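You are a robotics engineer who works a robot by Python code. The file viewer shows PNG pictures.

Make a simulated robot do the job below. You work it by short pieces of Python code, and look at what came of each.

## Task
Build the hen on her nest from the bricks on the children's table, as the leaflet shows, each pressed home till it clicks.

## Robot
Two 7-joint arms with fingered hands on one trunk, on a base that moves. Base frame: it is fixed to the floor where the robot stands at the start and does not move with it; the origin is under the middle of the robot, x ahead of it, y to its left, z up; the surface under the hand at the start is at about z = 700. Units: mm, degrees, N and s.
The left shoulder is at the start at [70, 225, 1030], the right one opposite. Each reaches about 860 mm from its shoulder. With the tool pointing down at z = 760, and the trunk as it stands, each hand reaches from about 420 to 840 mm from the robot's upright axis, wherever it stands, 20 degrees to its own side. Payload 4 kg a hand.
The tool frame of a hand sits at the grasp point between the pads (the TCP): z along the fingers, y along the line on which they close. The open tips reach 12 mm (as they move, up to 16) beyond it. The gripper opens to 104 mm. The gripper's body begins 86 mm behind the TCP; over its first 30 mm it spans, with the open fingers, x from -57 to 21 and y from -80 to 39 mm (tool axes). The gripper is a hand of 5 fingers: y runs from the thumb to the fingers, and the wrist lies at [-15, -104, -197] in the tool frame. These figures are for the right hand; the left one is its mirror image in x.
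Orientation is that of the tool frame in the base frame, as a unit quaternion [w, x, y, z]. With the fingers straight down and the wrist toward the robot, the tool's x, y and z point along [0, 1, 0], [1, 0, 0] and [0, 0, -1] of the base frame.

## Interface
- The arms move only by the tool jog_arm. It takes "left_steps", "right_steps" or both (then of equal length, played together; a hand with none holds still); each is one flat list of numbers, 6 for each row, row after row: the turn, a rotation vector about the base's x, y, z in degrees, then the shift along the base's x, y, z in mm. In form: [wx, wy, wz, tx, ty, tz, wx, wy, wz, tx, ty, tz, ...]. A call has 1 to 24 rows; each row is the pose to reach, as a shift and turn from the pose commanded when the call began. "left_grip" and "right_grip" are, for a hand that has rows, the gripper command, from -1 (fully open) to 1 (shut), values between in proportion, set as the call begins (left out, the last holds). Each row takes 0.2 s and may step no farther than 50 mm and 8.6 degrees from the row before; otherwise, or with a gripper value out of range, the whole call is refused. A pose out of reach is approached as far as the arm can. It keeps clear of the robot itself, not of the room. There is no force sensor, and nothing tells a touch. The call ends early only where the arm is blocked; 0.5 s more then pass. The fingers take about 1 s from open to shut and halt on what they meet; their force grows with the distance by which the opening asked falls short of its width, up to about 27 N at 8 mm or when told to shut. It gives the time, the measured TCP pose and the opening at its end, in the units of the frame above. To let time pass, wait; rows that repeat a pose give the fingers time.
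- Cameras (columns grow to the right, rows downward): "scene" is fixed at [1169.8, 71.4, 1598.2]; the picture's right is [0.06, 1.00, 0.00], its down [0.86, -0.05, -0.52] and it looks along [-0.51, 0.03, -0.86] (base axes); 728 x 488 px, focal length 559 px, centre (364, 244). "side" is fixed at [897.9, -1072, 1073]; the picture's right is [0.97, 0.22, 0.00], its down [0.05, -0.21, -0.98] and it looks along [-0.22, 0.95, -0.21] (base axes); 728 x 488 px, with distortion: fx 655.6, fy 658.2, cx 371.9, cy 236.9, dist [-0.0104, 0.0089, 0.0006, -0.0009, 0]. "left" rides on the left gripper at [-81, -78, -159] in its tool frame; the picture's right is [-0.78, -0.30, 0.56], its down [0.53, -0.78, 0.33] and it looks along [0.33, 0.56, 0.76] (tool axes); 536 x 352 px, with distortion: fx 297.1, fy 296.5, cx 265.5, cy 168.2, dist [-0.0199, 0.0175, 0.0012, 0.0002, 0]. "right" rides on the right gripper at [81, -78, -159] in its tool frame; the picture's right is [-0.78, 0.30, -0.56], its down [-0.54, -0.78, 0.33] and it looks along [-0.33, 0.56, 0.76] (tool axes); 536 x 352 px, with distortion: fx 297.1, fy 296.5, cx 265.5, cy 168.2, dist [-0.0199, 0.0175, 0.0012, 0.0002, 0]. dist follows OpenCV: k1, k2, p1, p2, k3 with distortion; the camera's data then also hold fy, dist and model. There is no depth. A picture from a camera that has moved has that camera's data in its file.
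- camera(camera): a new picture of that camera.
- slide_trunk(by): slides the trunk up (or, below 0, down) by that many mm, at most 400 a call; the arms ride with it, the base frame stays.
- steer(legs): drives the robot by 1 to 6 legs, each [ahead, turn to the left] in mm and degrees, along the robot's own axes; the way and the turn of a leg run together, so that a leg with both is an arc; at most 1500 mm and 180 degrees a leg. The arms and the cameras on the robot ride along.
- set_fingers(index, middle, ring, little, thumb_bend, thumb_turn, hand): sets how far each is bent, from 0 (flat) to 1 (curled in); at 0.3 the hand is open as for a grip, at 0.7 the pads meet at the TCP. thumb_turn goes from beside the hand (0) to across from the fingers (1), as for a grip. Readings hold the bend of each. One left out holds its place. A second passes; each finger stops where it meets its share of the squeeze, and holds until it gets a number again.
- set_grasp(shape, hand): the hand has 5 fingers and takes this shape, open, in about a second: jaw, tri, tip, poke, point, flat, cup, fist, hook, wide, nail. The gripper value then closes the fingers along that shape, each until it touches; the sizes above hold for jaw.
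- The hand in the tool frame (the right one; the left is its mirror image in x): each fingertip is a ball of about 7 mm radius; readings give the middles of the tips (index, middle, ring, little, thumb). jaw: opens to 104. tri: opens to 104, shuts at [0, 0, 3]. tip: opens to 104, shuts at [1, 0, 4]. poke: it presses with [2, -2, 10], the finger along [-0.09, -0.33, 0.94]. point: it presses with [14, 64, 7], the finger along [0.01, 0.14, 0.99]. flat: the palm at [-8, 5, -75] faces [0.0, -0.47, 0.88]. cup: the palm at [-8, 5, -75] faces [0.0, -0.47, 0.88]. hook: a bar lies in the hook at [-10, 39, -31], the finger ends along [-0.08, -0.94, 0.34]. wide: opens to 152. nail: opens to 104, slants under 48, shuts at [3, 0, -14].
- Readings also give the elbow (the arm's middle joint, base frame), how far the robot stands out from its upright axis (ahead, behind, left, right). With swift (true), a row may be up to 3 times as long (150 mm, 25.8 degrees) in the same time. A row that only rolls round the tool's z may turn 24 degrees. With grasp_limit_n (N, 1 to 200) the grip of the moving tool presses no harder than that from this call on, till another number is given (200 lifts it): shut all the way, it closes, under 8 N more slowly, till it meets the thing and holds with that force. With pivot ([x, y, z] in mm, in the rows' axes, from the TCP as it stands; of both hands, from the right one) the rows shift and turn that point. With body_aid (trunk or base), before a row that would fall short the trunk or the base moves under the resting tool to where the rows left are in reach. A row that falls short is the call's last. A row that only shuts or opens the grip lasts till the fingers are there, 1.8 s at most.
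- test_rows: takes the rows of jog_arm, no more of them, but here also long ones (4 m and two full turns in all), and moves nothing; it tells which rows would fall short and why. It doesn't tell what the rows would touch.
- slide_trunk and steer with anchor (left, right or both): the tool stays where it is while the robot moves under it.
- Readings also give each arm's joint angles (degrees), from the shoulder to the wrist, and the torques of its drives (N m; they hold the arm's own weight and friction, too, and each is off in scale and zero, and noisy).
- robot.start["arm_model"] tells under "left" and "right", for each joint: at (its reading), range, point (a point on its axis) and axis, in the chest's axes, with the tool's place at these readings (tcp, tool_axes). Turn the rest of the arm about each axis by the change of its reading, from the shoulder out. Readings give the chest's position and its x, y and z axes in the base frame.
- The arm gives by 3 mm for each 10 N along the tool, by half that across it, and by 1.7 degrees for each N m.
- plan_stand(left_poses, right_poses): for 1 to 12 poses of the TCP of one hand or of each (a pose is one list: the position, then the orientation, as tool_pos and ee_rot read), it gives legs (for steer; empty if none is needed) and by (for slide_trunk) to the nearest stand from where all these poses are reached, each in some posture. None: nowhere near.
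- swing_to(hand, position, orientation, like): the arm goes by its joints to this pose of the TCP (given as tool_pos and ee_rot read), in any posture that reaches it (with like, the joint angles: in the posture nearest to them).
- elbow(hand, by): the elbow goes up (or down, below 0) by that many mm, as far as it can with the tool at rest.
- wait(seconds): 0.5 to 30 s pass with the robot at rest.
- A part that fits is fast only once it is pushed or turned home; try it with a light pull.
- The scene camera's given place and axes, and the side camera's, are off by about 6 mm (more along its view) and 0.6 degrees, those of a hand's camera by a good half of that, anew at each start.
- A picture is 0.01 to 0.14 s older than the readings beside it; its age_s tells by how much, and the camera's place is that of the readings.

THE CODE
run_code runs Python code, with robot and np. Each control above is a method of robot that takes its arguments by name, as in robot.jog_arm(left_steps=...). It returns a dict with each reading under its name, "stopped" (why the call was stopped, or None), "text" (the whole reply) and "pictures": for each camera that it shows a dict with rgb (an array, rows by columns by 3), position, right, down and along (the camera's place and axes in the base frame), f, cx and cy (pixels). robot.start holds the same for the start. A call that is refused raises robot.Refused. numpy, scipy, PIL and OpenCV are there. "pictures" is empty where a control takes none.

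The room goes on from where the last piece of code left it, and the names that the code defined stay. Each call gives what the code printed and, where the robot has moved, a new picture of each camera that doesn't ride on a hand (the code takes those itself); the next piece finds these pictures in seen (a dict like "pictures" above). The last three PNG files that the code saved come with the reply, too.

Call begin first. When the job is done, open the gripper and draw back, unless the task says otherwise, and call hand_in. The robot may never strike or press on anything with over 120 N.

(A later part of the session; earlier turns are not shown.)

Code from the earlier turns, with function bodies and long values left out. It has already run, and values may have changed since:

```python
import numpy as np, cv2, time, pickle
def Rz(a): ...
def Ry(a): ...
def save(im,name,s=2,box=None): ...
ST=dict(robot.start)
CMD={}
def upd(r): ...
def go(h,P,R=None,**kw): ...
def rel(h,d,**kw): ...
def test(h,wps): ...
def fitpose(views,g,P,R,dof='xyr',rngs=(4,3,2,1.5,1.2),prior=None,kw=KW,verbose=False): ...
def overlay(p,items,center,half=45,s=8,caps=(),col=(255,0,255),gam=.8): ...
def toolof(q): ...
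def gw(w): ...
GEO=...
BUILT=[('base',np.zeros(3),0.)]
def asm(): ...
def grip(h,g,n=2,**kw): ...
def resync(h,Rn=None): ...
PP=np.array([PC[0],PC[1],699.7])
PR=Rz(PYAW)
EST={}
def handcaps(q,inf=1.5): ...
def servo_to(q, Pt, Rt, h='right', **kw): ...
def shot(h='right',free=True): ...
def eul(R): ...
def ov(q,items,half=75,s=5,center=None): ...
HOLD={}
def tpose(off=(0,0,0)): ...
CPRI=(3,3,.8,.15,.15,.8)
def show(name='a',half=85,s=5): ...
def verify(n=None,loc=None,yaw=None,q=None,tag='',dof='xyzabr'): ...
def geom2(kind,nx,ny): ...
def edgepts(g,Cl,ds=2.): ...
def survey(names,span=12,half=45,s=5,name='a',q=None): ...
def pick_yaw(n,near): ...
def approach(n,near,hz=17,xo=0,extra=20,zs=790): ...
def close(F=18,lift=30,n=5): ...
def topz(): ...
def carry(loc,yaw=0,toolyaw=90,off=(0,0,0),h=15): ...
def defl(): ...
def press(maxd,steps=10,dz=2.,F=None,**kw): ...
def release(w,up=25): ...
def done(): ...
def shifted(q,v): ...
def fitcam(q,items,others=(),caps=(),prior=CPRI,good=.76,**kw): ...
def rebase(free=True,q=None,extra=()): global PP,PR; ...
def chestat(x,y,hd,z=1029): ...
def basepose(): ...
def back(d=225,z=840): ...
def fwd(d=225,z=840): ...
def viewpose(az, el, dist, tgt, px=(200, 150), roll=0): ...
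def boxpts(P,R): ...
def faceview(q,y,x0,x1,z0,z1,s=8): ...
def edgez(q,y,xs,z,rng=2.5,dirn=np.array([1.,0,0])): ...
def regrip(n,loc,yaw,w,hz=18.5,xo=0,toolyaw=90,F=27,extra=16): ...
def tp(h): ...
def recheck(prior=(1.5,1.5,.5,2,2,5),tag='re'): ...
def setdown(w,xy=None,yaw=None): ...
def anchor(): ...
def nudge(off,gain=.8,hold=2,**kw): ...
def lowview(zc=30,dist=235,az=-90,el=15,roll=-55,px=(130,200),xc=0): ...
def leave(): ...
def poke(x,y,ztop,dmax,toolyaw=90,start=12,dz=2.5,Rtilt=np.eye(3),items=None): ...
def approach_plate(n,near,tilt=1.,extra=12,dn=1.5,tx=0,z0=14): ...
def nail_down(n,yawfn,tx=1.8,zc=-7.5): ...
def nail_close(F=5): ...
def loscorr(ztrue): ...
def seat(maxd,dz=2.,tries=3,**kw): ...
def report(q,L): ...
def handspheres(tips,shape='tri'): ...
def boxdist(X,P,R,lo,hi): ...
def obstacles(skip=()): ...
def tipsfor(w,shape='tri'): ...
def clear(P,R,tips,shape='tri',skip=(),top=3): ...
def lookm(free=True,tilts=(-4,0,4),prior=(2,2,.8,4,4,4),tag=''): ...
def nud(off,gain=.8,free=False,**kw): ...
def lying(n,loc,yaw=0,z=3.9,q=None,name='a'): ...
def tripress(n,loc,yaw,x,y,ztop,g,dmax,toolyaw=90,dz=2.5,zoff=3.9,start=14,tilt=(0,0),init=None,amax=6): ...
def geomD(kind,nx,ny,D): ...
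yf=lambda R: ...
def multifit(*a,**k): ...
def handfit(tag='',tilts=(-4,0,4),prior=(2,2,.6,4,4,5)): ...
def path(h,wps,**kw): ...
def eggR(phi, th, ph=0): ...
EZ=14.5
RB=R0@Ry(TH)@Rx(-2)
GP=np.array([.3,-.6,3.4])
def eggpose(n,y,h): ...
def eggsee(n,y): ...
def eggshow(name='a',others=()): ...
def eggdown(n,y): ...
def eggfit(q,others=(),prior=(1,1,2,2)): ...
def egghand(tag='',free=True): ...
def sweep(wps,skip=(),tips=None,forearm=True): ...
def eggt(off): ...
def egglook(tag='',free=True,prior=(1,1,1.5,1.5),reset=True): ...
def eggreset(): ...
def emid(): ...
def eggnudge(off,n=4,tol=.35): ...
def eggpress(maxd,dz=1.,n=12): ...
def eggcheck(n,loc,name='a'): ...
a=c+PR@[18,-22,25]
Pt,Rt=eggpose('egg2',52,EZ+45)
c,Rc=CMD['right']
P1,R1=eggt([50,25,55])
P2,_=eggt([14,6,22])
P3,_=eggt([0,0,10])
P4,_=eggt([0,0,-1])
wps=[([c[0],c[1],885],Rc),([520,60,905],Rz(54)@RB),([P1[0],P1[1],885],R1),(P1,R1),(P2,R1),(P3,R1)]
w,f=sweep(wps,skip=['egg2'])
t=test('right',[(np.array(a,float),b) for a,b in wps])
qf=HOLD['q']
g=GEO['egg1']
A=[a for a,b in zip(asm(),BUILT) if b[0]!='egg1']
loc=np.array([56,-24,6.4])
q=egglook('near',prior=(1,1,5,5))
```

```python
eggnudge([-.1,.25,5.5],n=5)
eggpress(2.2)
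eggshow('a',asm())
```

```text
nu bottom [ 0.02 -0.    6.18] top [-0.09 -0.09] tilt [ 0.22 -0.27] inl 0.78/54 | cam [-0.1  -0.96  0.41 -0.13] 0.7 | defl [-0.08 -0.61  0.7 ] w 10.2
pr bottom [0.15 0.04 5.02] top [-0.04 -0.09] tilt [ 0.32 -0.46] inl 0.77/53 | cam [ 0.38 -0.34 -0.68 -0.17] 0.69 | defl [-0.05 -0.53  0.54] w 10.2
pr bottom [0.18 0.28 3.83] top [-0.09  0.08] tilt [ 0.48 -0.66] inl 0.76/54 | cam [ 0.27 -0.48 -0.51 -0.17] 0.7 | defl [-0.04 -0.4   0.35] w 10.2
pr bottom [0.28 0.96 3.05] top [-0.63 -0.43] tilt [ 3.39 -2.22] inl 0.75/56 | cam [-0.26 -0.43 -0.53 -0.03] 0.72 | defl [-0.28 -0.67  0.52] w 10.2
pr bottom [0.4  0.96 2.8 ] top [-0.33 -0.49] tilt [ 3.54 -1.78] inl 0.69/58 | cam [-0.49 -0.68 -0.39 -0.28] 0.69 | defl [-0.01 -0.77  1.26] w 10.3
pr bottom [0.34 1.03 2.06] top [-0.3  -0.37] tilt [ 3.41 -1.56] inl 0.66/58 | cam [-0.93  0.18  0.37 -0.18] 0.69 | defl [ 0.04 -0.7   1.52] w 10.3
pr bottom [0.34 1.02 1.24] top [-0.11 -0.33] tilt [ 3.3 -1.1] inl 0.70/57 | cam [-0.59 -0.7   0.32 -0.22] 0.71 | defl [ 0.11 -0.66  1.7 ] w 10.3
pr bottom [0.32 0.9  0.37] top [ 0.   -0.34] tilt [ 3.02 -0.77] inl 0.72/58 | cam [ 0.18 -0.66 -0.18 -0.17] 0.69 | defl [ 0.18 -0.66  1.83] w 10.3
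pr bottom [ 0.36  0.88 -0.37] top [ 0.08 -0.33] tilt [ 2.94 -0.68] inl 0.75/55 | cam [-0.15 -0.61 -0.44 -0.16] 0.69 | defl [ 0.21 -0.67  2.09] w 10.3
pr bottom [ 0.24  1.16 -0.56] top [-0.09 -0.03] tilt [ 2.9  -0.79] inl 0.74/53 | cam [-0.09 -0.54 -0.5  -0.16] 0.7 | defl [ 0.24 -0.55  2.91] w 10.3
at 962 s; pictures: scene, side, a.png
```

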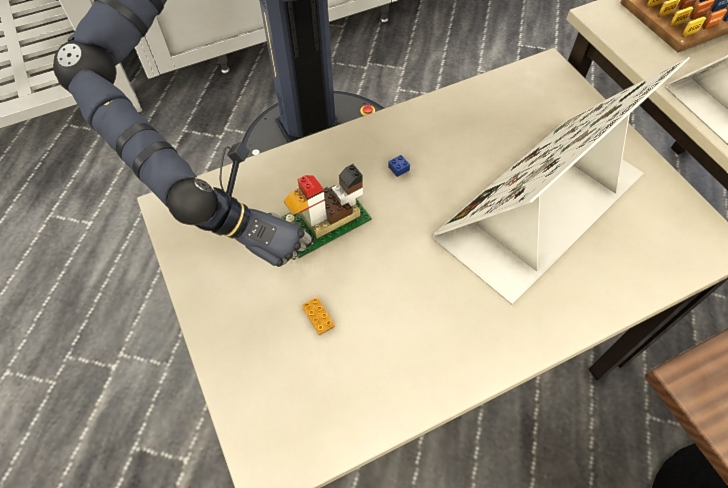

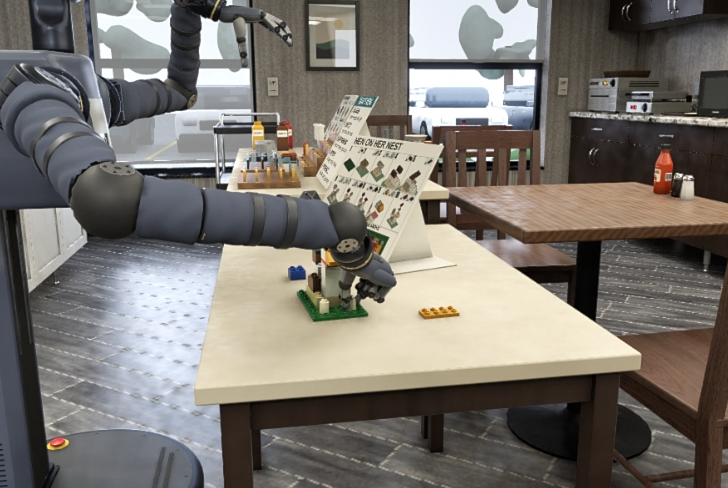

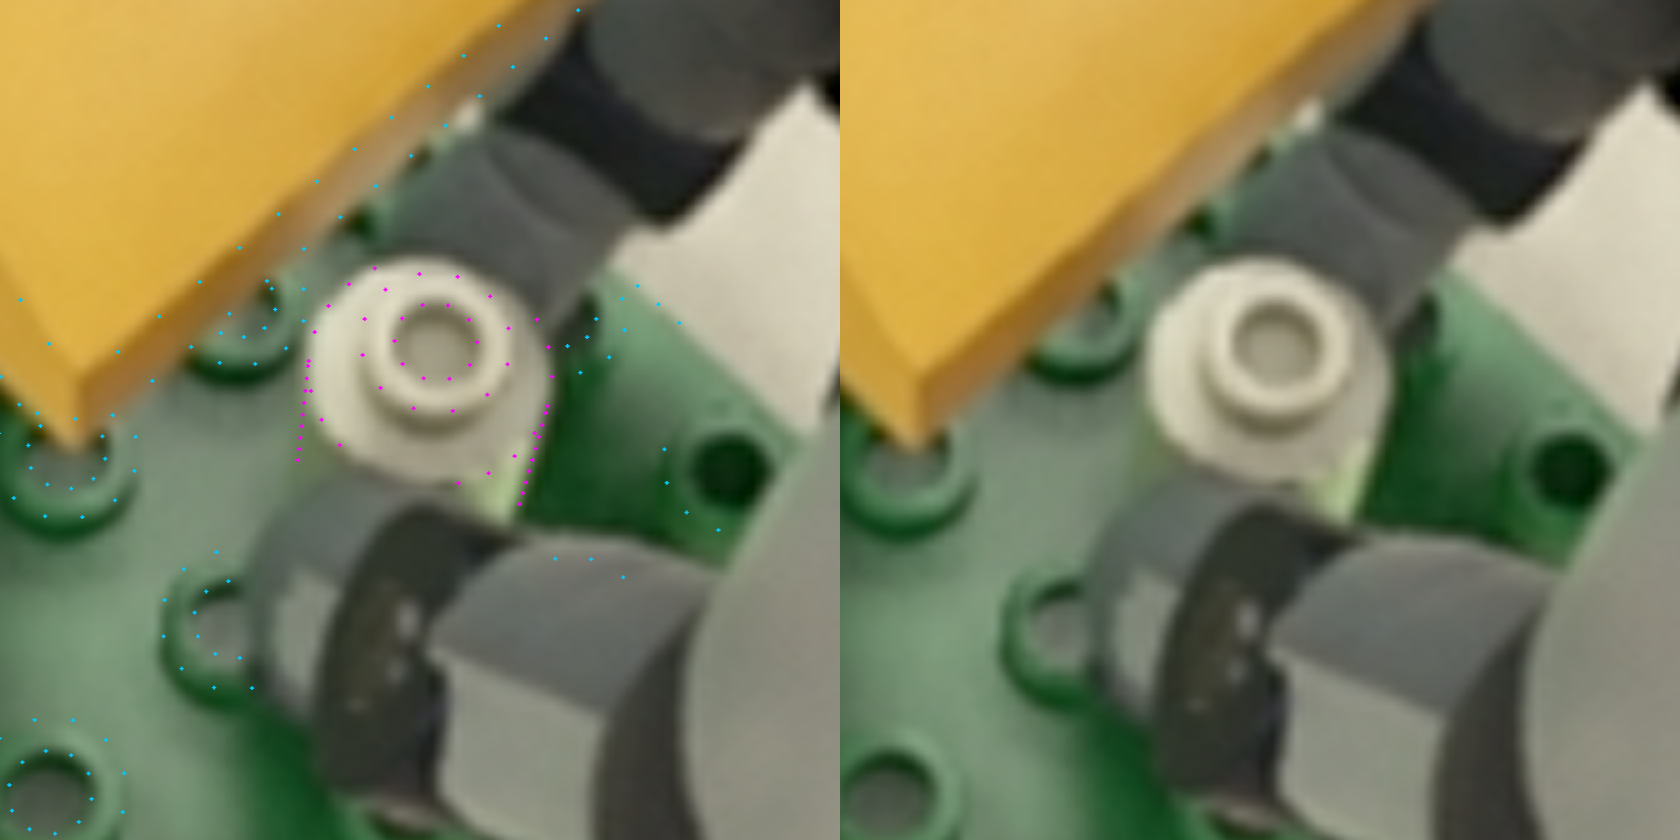

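```python
eggpress(5.3,n=4)
rel('right',[0,0,max(0,defl()-1.)],quiet=True,step=3,hold=1); grip('right',gw(25),n=5)
q=eggcheck('egg2',HOLD['loc'],'b')
c,Rc=CMD['right']; wps=[(c+PR@[3,1,22],Rc),(c+PR@[32,10,35],Rc)]; w,f=sweep(wps,skip=['egg2'])
if w>0:
    path('right',wps,step=8,quiet=True); q=eggcheck('egg2',HOLD['loc'],'a'); done(); q=eggcheck('egg1',[56,-24,6.4],'c')
```

```text
pr bottom [ 0.15  1.37 -0.93] top [-0.11  0.17] tilt [ 2.94 -0.64] inl 0.74/50 | cam [-0.54 -0.23 -0.54 -0.2 ] 0.69 | defl [ 0.35 -0.4   3.53] w 10.0
pr bottom [ 0.02  1.44 -1.04] top [-0.23  0.2 ] tilt [ 3.02 -0.6 ] inl 0.63/54 | cam [-0.78 -0.59 -1.05 -0.15] 0.69 | defl [ 0.26 -0.41  4.42] w 10.0
pr bottom [-0.6   2.49 -1.16] top [-0.03  0.18] tilt [5.64 1.4 ] inl 0.69/54 | cam [-0.94 -0.61 -1.05 -0.2 ] 0.69 | defl [ 0.35 -0.49  5.22] w 10.4
pr bottom [-0.33  3.71 -1.3 ] top [-0.54  0.16] tilt [ 8.65 -0.51] inl 0.68/53 | cam [-0.36 -0.77 -0.68 -0.23] 0.69 | defl [ 0.51 -0.17  5.94] w 10.4
z [0.   0.   0.03] [-0.  0.] inl 0.70/73
xy [ 0.21  0.08 -0.  ] [-0.  0.] inl 0.76/74
xyab [0.17 0.83 0.01] [ 2.37 -0.38] inl 0.83/64
zab [-0.01  0.2   0.34] [1.21 0.03] inl 0.71/73
worst [(11.7, 'base', 'thumb', [619.0, -22.0, 732.0]), (18.1, 'tanA', 'f0', [620.0, -23.0, 743.0])] forearm 110 ikerr 0.0
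z [ 0.    0.   -0.12] [-0.  0.] inl 0.86/59
xy [ 0.12 -0.09 -0.  ] [-0.  0.] inl 0.86/72
xyab [-0.47  0.6   0.01] [2.23 1.38] inl 0.89/63
zab [-0.33  0.43  1.03] [2.55 1.95] inl 0.79/72
z [0.   0.   1.23] [-0.  0.] inl 0.53/75
xy [-0.18  0.46 -0.  ] [-0.  0.] inl 0.65/74
xyab [-1.6  -0.28  0.02] [-1.68  3.61] inl 0.64/69
zab [-0.67 -0.17  3.04] [-1.02  4.01] inl 0.71/70
at 968 s; pictures: scene, side, b.png, a.png, c.png
```

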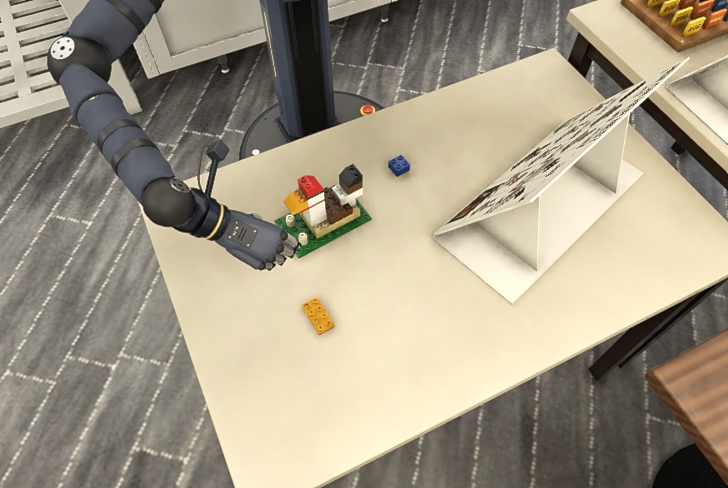

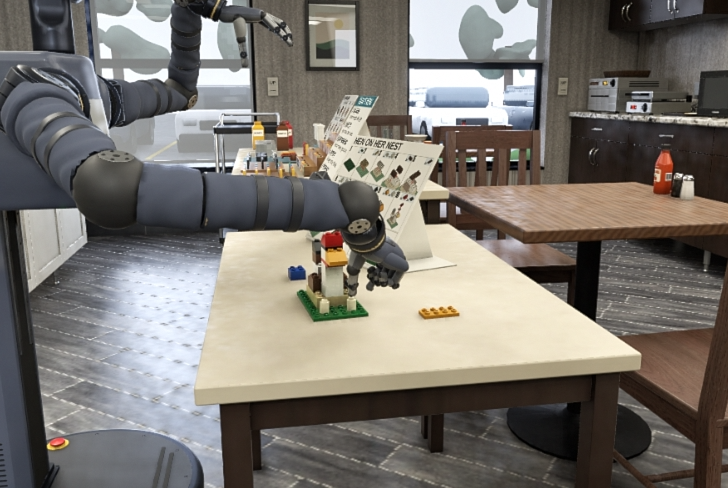

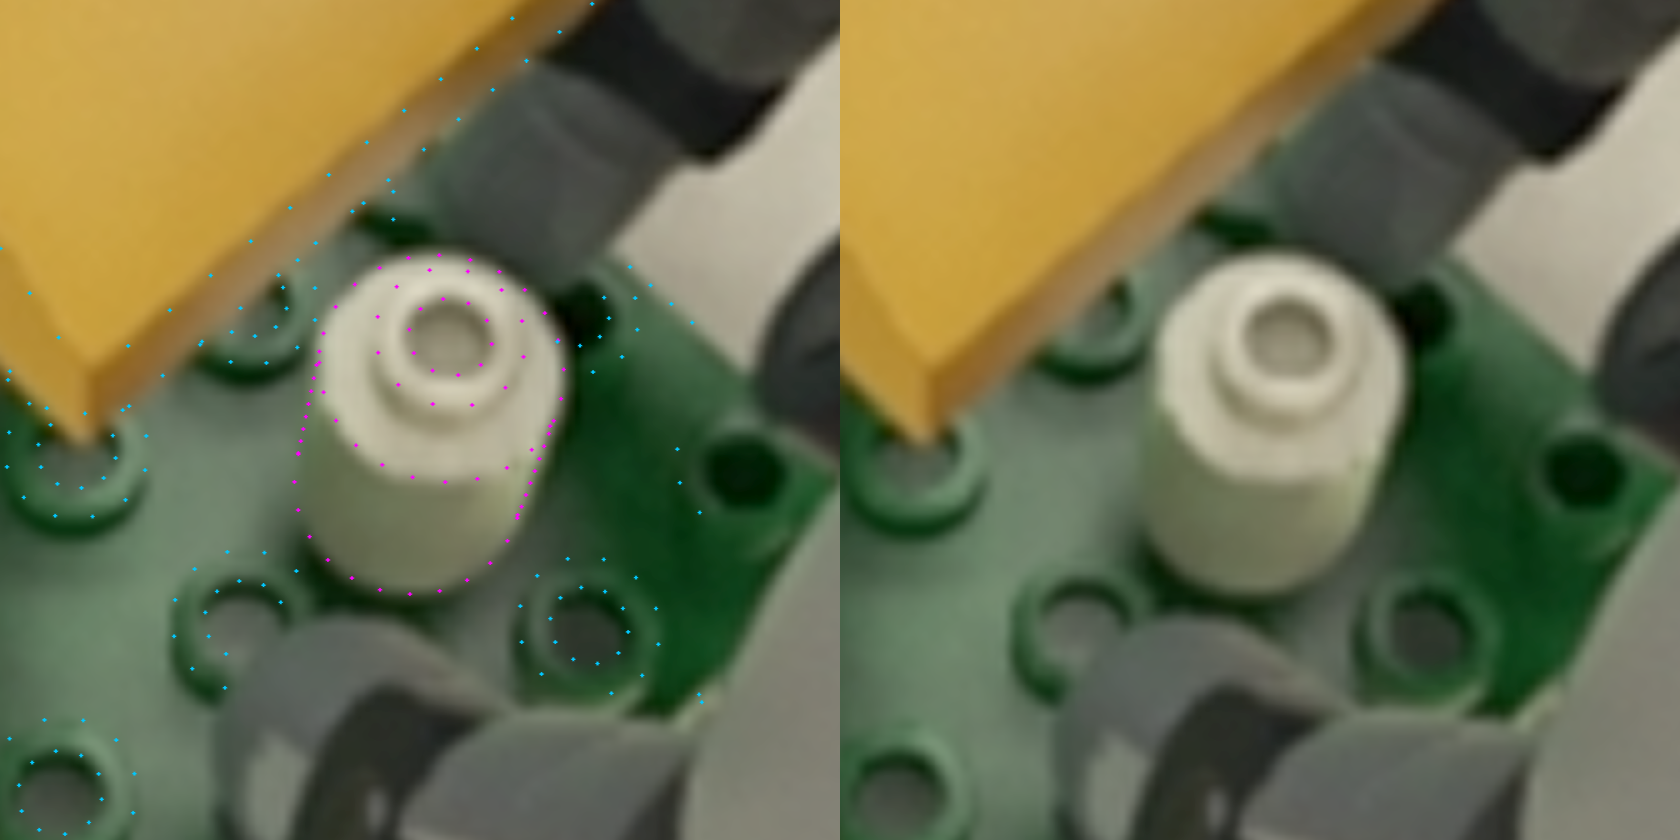

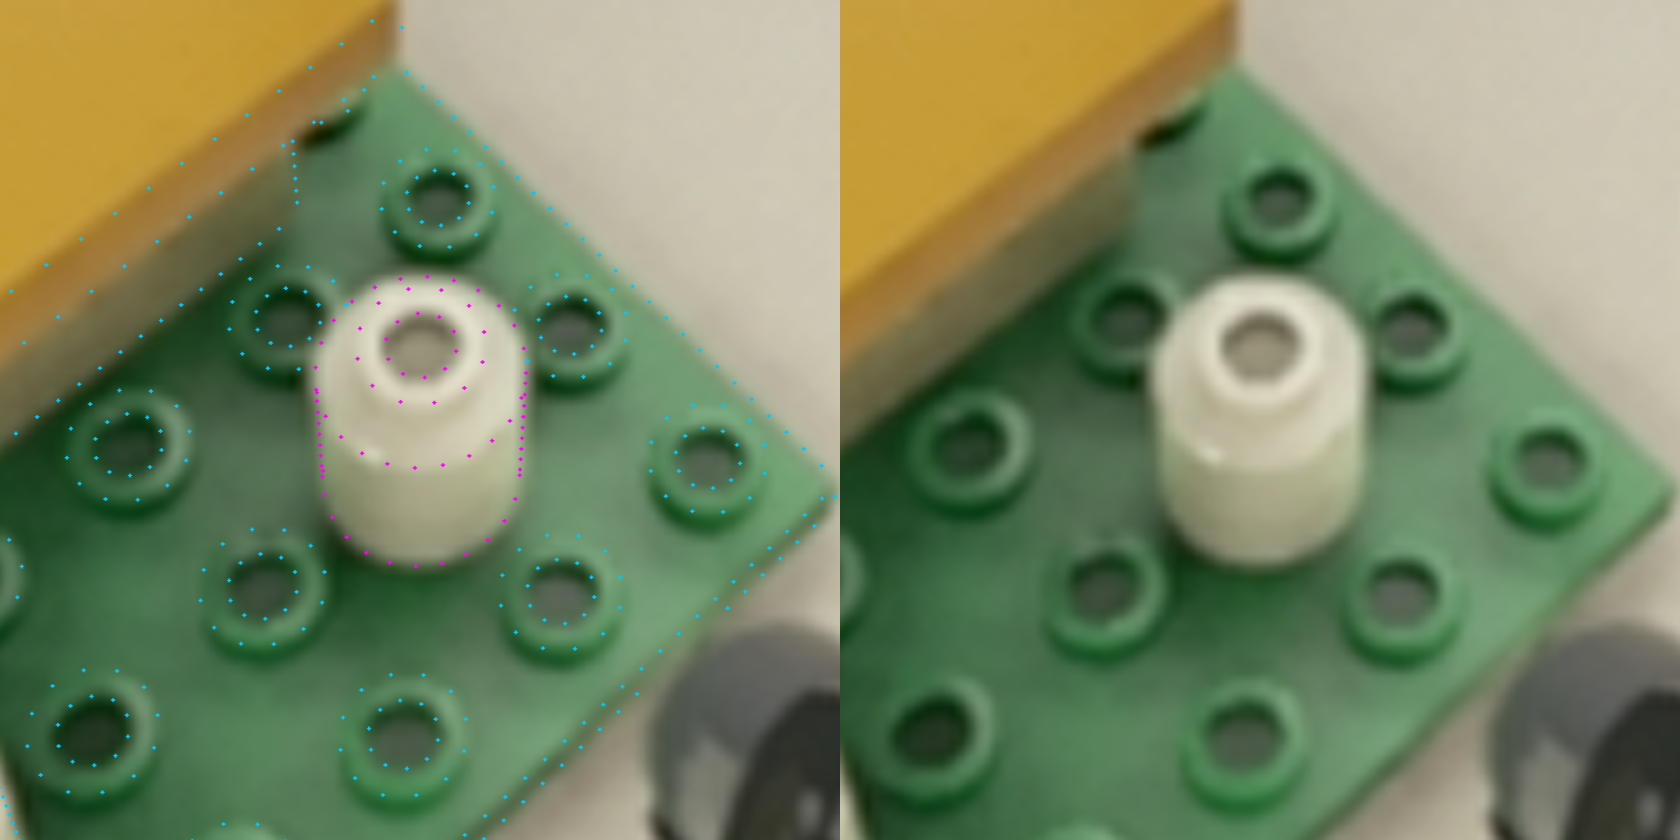

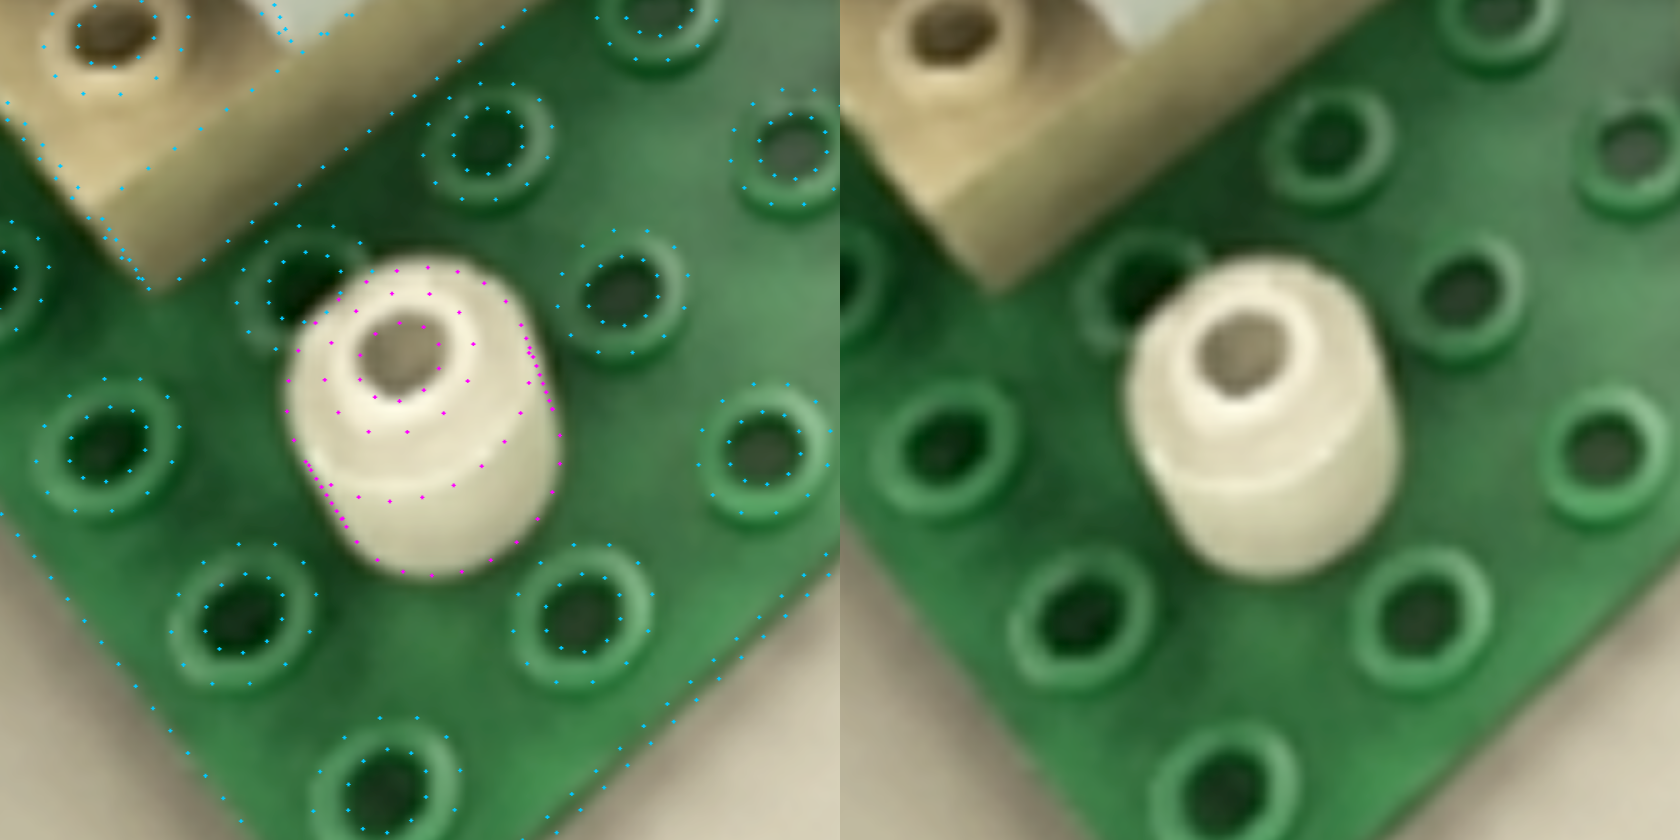

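```python
c,Rc=CMD['right']; a=c+PR@[40,0,15]
for az in(-30,-38,-45):
    Pv,Rv=viewpose(az,11,230,[56,-5,18],(150,200),-55)
    b=Pv+PR@[25,-12,0]+[0,0,70]
    wps=[(a,Rc),([a[0],a[1],840],Rc),(b,Rc),(b,Rv),(Pv+[0,0,30],Rv),(Pv,Rv)]
    w,f=sweep(wps,tips=tipsfor(5,'tip')); t=test('right',[(np.array(a_,float),b_) for a_,b_ in wps]); print(az,t[:200], clear(Pv,Rv,tipsfor(5,'tip'),'tip'))
    if w>12 and f>15 and t.startswith('every'): break
else: raise RuntimeError('no way')
path('right',wps[:2],step=20,quiet=True); grip('right',.9,n=3,grasp_limit_n=200)
path('right',wps[2:4],step=25,quiet=True); print(ST['right_elbow'],ST['right_joint angles'])
path('right',wps[4:],step=15,quiet=True,hold=1); print(ST['right_elbow'],ST['right_joint angles'])
q=shot(); q,info=fitcam(q,asm(),[],handcaps(q),good=.7); print(info); save(q,'b',2); QL=q
ims=[]
for n,loc in(('egg1',[56,-24,6.4]),('egg2',[56,24,6.4])):
    it=(GEO[n],PP+PR@np.array(loc),PR); A=[a for a,b in zip(asm(),BUILT) if b[0]!=n]
    for dof in('z','xyab','zab'):
        P,R,i=fitpose([(q,A,handcaps(q))],*it,dof,rngs=(3,2,1.3)); print(n,dof,PR.T@(P-PP)-loc,eul(PR.T@R)[:2],'inl %.2f/%d'%(i['inl'],i['n']))
    ims.append(np.hstack([ov(q,[it]+A,half=30,s=12),overlay(q,[],it[1]+[0,0,10],30,12)]))
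save(np.vstack(ims),'a',1)
```

```text
worst [(37.8, 'oslope', 'f0', [646.0, -73.0, 771.0]), (37.8, 'oslope', 'f0', [646.0, -73.0, 786.0])] forearm 42 ikerr 0.0
-30 every row is in reach
right fingertips at the last pose, as now bent (base frame): [[638.0, -60.0, 784.0], [653.0, -113.0, 796.0], [668.0, -119.0, 803.0], [678.0, -124.0, 810.0], [654.0, -80.0, 754.0] [(37.0, 'table', 'cam'), (37.8, 'oslope', 'f0'), (53.9, 'rplate', 'f0')]
[379.7, -342.2, 882.9] [34.7, 48.9, -16.5, 54.8, 142.6, -93.7, -112.5]
[384.3, -305.5, 858.1] [34.9, 41.7, -18.1, 45.9, 137.6, -95.3, -120.8]
{'n': 1771, 'inl': 0.7, 'd': array([-1.22,  0.51, -0.59, -0.06,  0.  , -0.1 ]), 'sd': array([0.07, 0.16, 0.07, 0.05, 0.04, 0.05])}
egg1 z [0.   0.   0.31] [-0.  0.] inl 0.68/68
egg1 xyab [-2.1   0.95  0.  ] [-0.55  1.53] inl 0.69/62
egg1 zab [-0.27 -0.11  0.38] [-0.66  1.62] inl 0.75/68
egg2 z [ 0.    0.   -0.08] [-0.  0.] inl 0.51/55
egg2 xyab [-5.42  3.15  0.07] [3.43 5.95] inl 0.74/58
egg2 zab [ 0.78 -0.68 -1.01] [-4.07 -4.64] inl 0.54/56
at 976 s; pictures: scene, side, b.png, a.png
```

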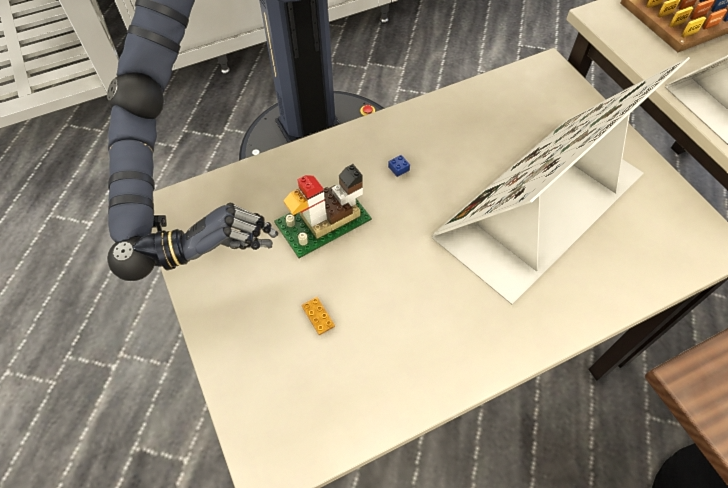

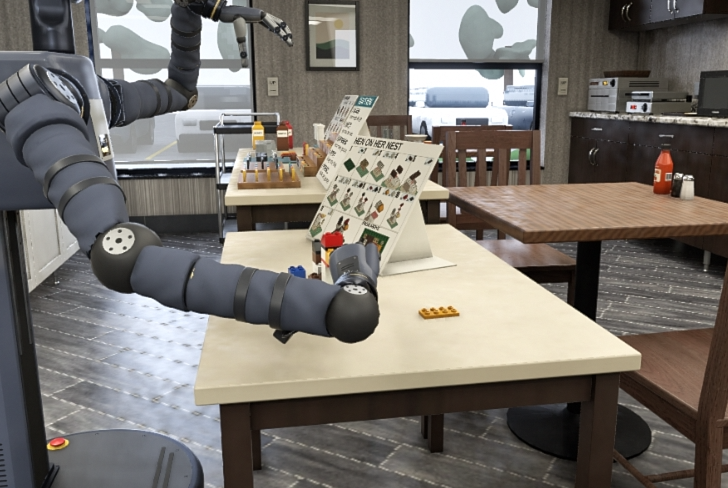

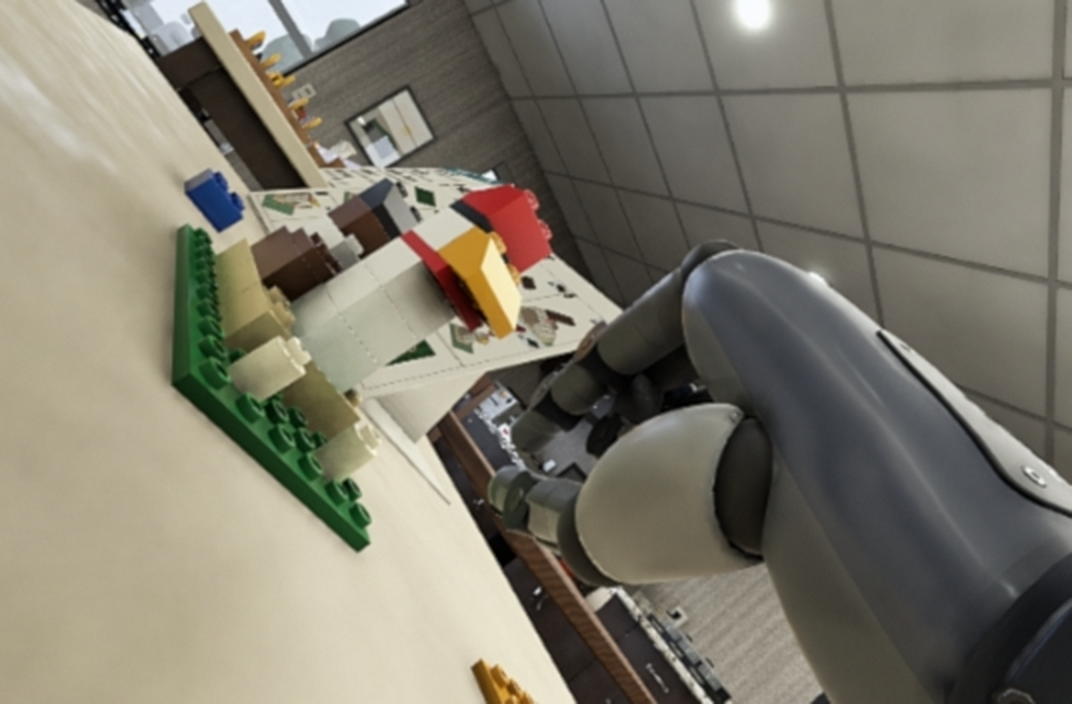

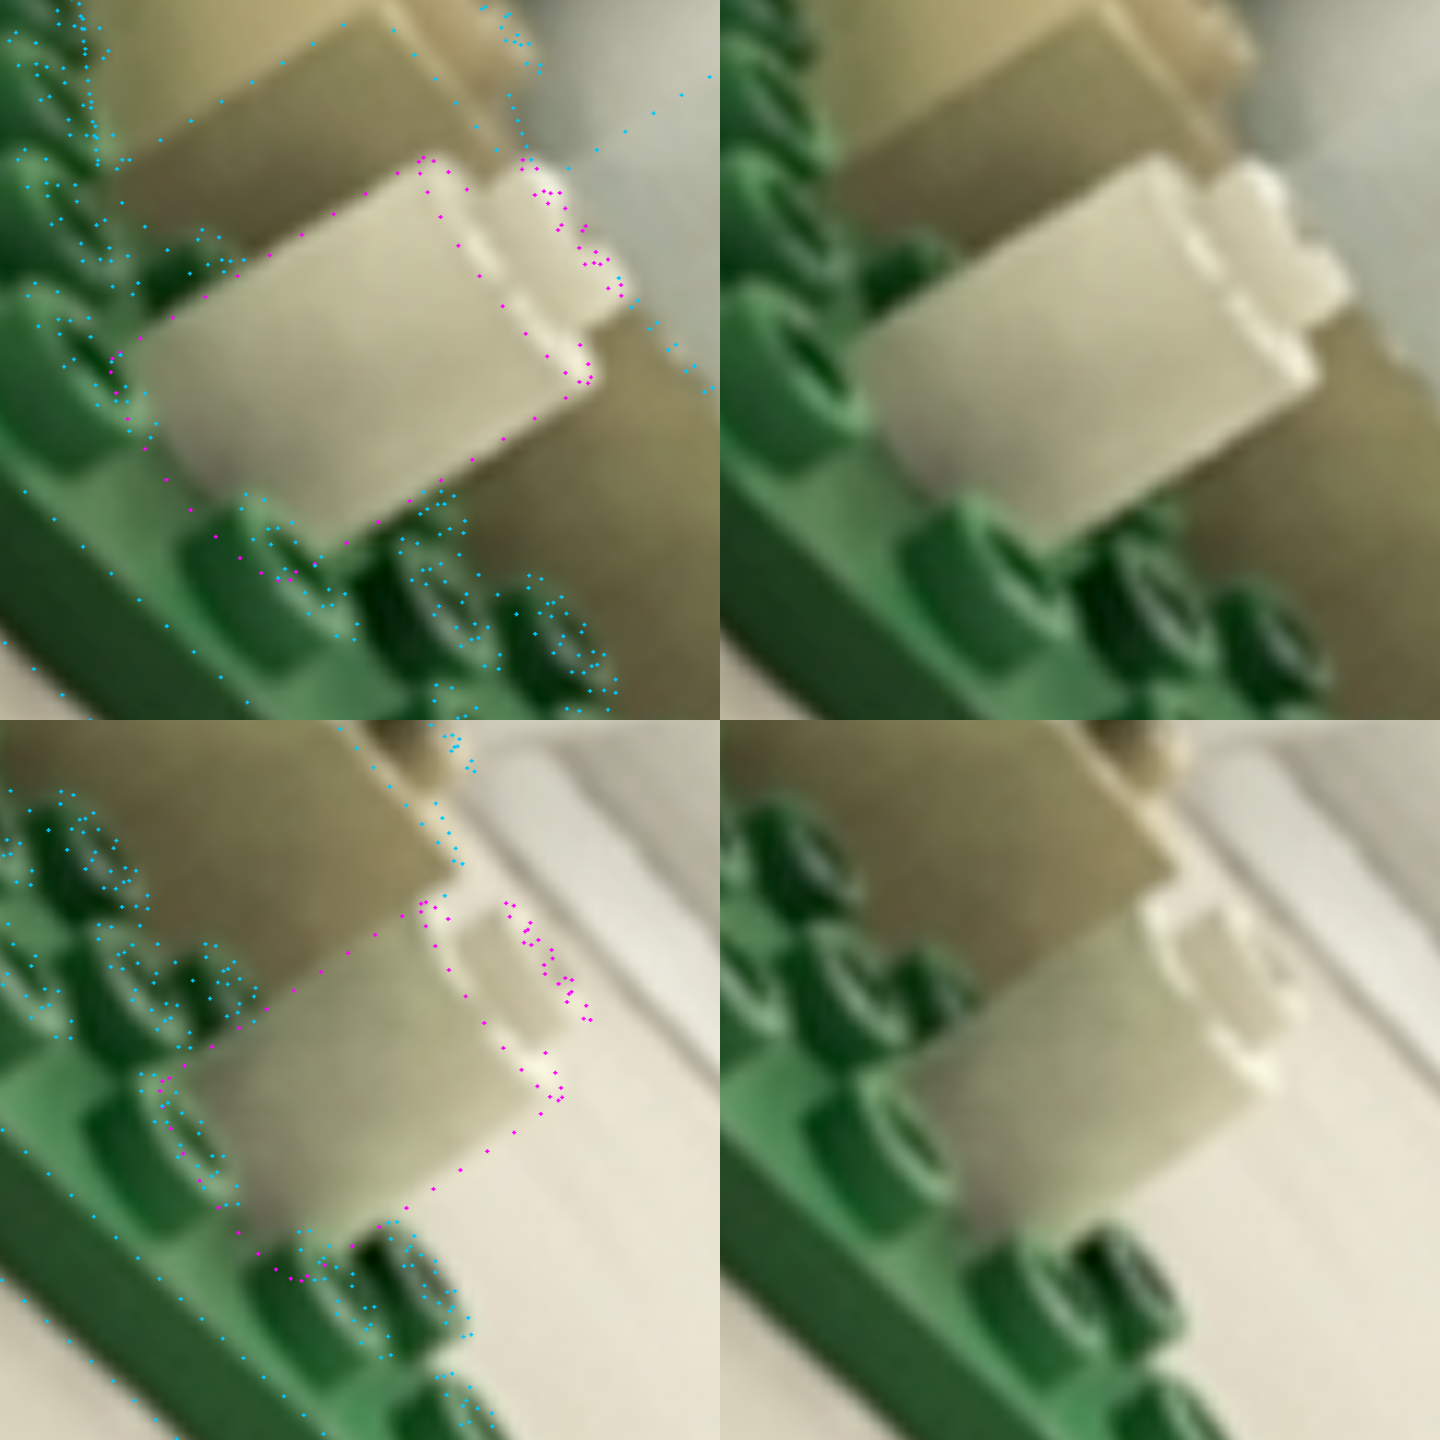

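```python
path('right',[(Pv+[0,0,30],Rv),(b,Rv),(b,Rc)],step=20,quiet=True); print(ST['right_elbow'],ST['right_joint angles'])
upd(robot.elbow(hand='right',by=70)); resync('right'); print(ST['right_elbow'],ST['right_joint angles'])
BUILT[:]=[x for x in BUILT if x[0]!='egg1']; EST['egg1']=(PP+PR@[56,-24,6.4],PR)
HOLD.update(n='egg1',loc=np.array([56,-24,6.4]),yaw=75,Rr=RB.T.copy(),t=GP+RB.T@[0,0,-15.8])
P1,R1=eggt([45,-30,55]); P2,_=eggt([4,0,24]); P3,_=eggt([0,0,0])
wps=[([P1[0],P1[1],830],R1),(P1,R1),(P2,R1)]
w,f=sweep(wps,tips=tipsfor(26,'tip')); t=test('right',[(np.array(a_,float),b_) for a_,b_ in wps]); print(t[:30])
assert w>3 and t.startswith('every')
path('right',wps,step=15,grip=gw(26),quiet=True,hold=1); print(ST['right_elbow'],ST['right_joint angles'])
def egg1see():
    q=shot(); it=(GEO['egg1'],PP+PR@HOLD['loc'],PR); q,info=fitcam(q,asm(),[it],handcaps(q),prior=CPRI,good=.72); T,Rt=toolof(q)
    P,R,i=fitpose([(q,asm(),handcaps(q))],*it,'xy',rngs=(3,2,1.3)); HOLD.update(q=q,P=P,R=R)
    d=PR.T@(T+Rt@GP-PP)-HOLD['loc']; print('grip pt',d,'egg',PR.T@(P-PP)-HOLD['loc'],info['inl'],info['d'][[0,1,2,5]]); return d
egg1see(); servo_to(HOLD['q'],*eggt([0,0,4]),step=6,quiet=True,hold=1)
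for k in range(5):
    d=egg1see()-[0,0,15.8]
    if np.abs(d).max()<.45: break
    rel('right',-PR@(d*[.65,.65,.9]),quiet=True,hold=2)
eggshow('a',asm())
```

```text
[393.8, -381.1, 960.8] [51.9, 62.3, -41.3, 75.5, 111.0, -74.4, -20.4]
[399.6, -395.6, 1029.4] [79.7, 68.3, -84.1, 75.5, 130.7, -62.9, -27.9]
worst [(12.3, 'egg1', 'thumb', [577.0, -47.0, 748.0]), (20.4, 'egg1', 'f0', [575.0, -60.0, 756.0])] forearm 133 ikerr 0.0
every row is in reach
right fi
[358.0, -431.4, 1015.5] [68.0, 78.0, -92.6, 116.7, 43.0, -28.7, 83.3]
grip pt [ 3.49 -0.71 40.18] egg [-0.12  0.5  -0.  ] 0.74 [ 0.07 -0.46  0.13 -0.24]
grip pt [ 0.23 -1.13 20.03] egg [-0.09  0.47 -0.  ] 0.73 [-0.86 -0.21  0.26 -0.2 ]
grip pt [ 0.89 -0.5  16.14] egg [-0.03  0.56 -0.  ] 0.73 [-0.29 -0.53 -0.14 -0.24]
grip pt [ 0.19  0.42 15.72] egg [-0.05  0.59 -0.  ] 0.72 [-0.42 -0.56 -0.5  -0.26]
at 987 s; pictures: scene, side, a.png
```

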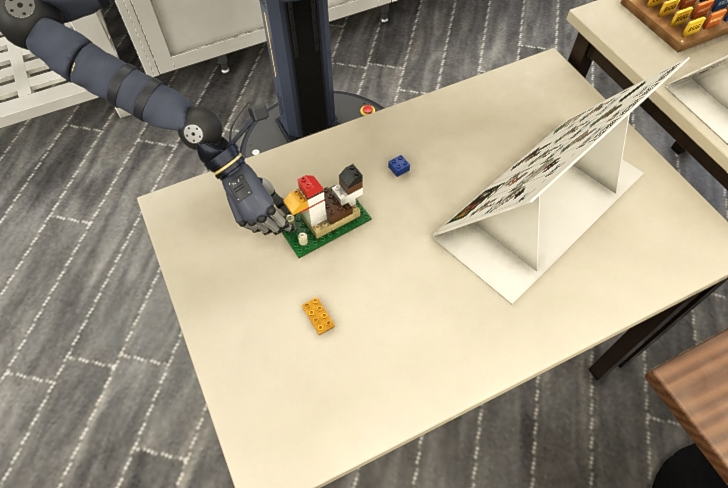

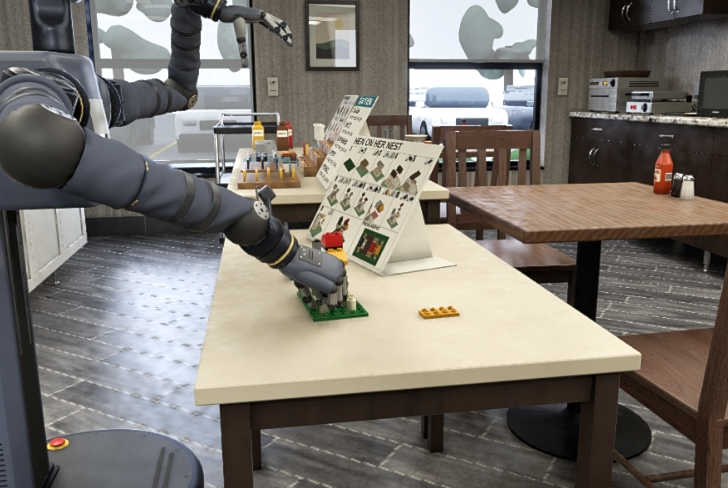

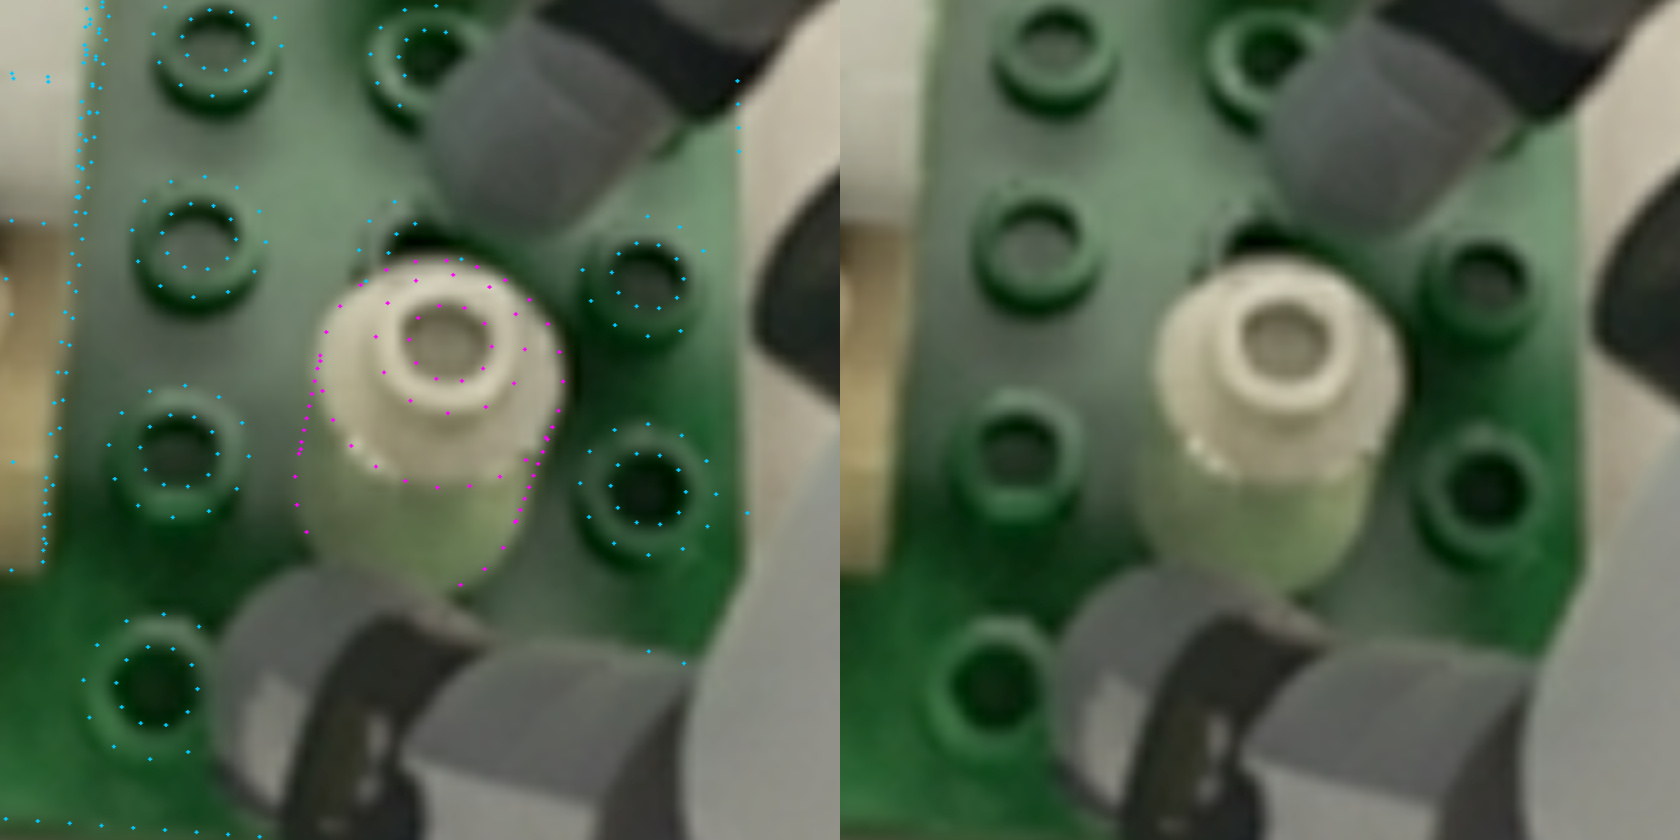

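```python
def egg1press(tag=''):
    q=shot(free=False); it=(GEO['egg1'],PP+PR@HOLD['loc'],PR); q,info=fitcam(q,asm(),[it],handcaps(q),prior=CPRI,good=.7); T,Rt=toolof(q)
    P,R,i=fitpose([(q,asm(),handcaps(q,.8))],*it,'xy',rngs=(3,2,1.3)); HOLD.update(q=q,P=P,R=R)
    d=PR.T@(T+Rt@GP-PP)-HOLD['loc']; print(tag,'grip pt',d,'egg',(PR.T@(P-PP)-HOLD['loc'])[:2],'inl %.2f'%i['inl'],'defl',PR.T@(T-CMD['right'][0]),'cam',info['d'][[0,1,2,5]],'w',ST['right_width'])
    return (PR.T@(P-PP)-HOLD['loc'])[:2]
grip('right',1,n=6,grasp_limit_n=6); egg1press('soft')
grip('right',1,n=4,grasp_limit_n=13); egg1press('firm')
for k in range(7):
    rel('right',PR@[0,-.12,-1.4],quiet=True,hold=1); e=egg1press('pr')
    if defl()>6.8 or np.abs(e).max()>1.6: break
eggshow('a',asm())
```

```text
soft grip pt [ 0.05  0.54 15.25] egg [-0.12  0.12] inl 0.62 defl [ 0.26 -0.45 -0.61] cam [-0.46 -0.32 -1.   -0.28] w 10.2
firm grip pt [-0.03  0.37 15.4 ] egg [-0.11  0.21] inl 0.73 defl [ 0.18 -0.62 -0.46] cam [-0.65 -0.23 -0.85 -0.35] w 8.2
pr grip pt [-0.05  0.47 15.09] egg [-0.15  0.3 ] inl 0.72 defl [ 0.17 -0.41  0.63] cam [-0.11 -0.35  0.2  -0.31] w 8.2
pr grip pt [-0.03  0.44 14.92] egg [-0.18  0.31] inl 0.68 defl [ 0.18 -0.32  1.86] cam [-0.07 -0.35  0.2  -0.31] w 8.2
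pr grip pt [ 0.42  0.3  14.71] egg [0.12 0.13] inl 0.80 defl [ 0.63 -0.35  3.05] cam [-0.51  0.08 -0.46 -0.25] w 8.2
pr grip pt [ 0.44  0.3  14.65] egg [0.13 0.14] inl 0.80 defl [ 0.66 -0.23  4.39] cam [-0.5   0.05 -0.49 -0.27] w 8.2
pr grip pt [ 0.57  0.27 14.56] egg [0.09 0.18] inl 0.74 defl [ 0.79 -0.13  5.7 ] cam [-1.6  -0.72 -1.09 -0.24] w 8.3
pr grip pt [ 0.68  0.29 14.48] egg [0.13 0.13] inl 0.80 defl [0.89 0.   7.02] cam [-1.37 -0.94 -0.93 -0.27] w 8.3
at 993 s; pictures: scene, side, a.png
```

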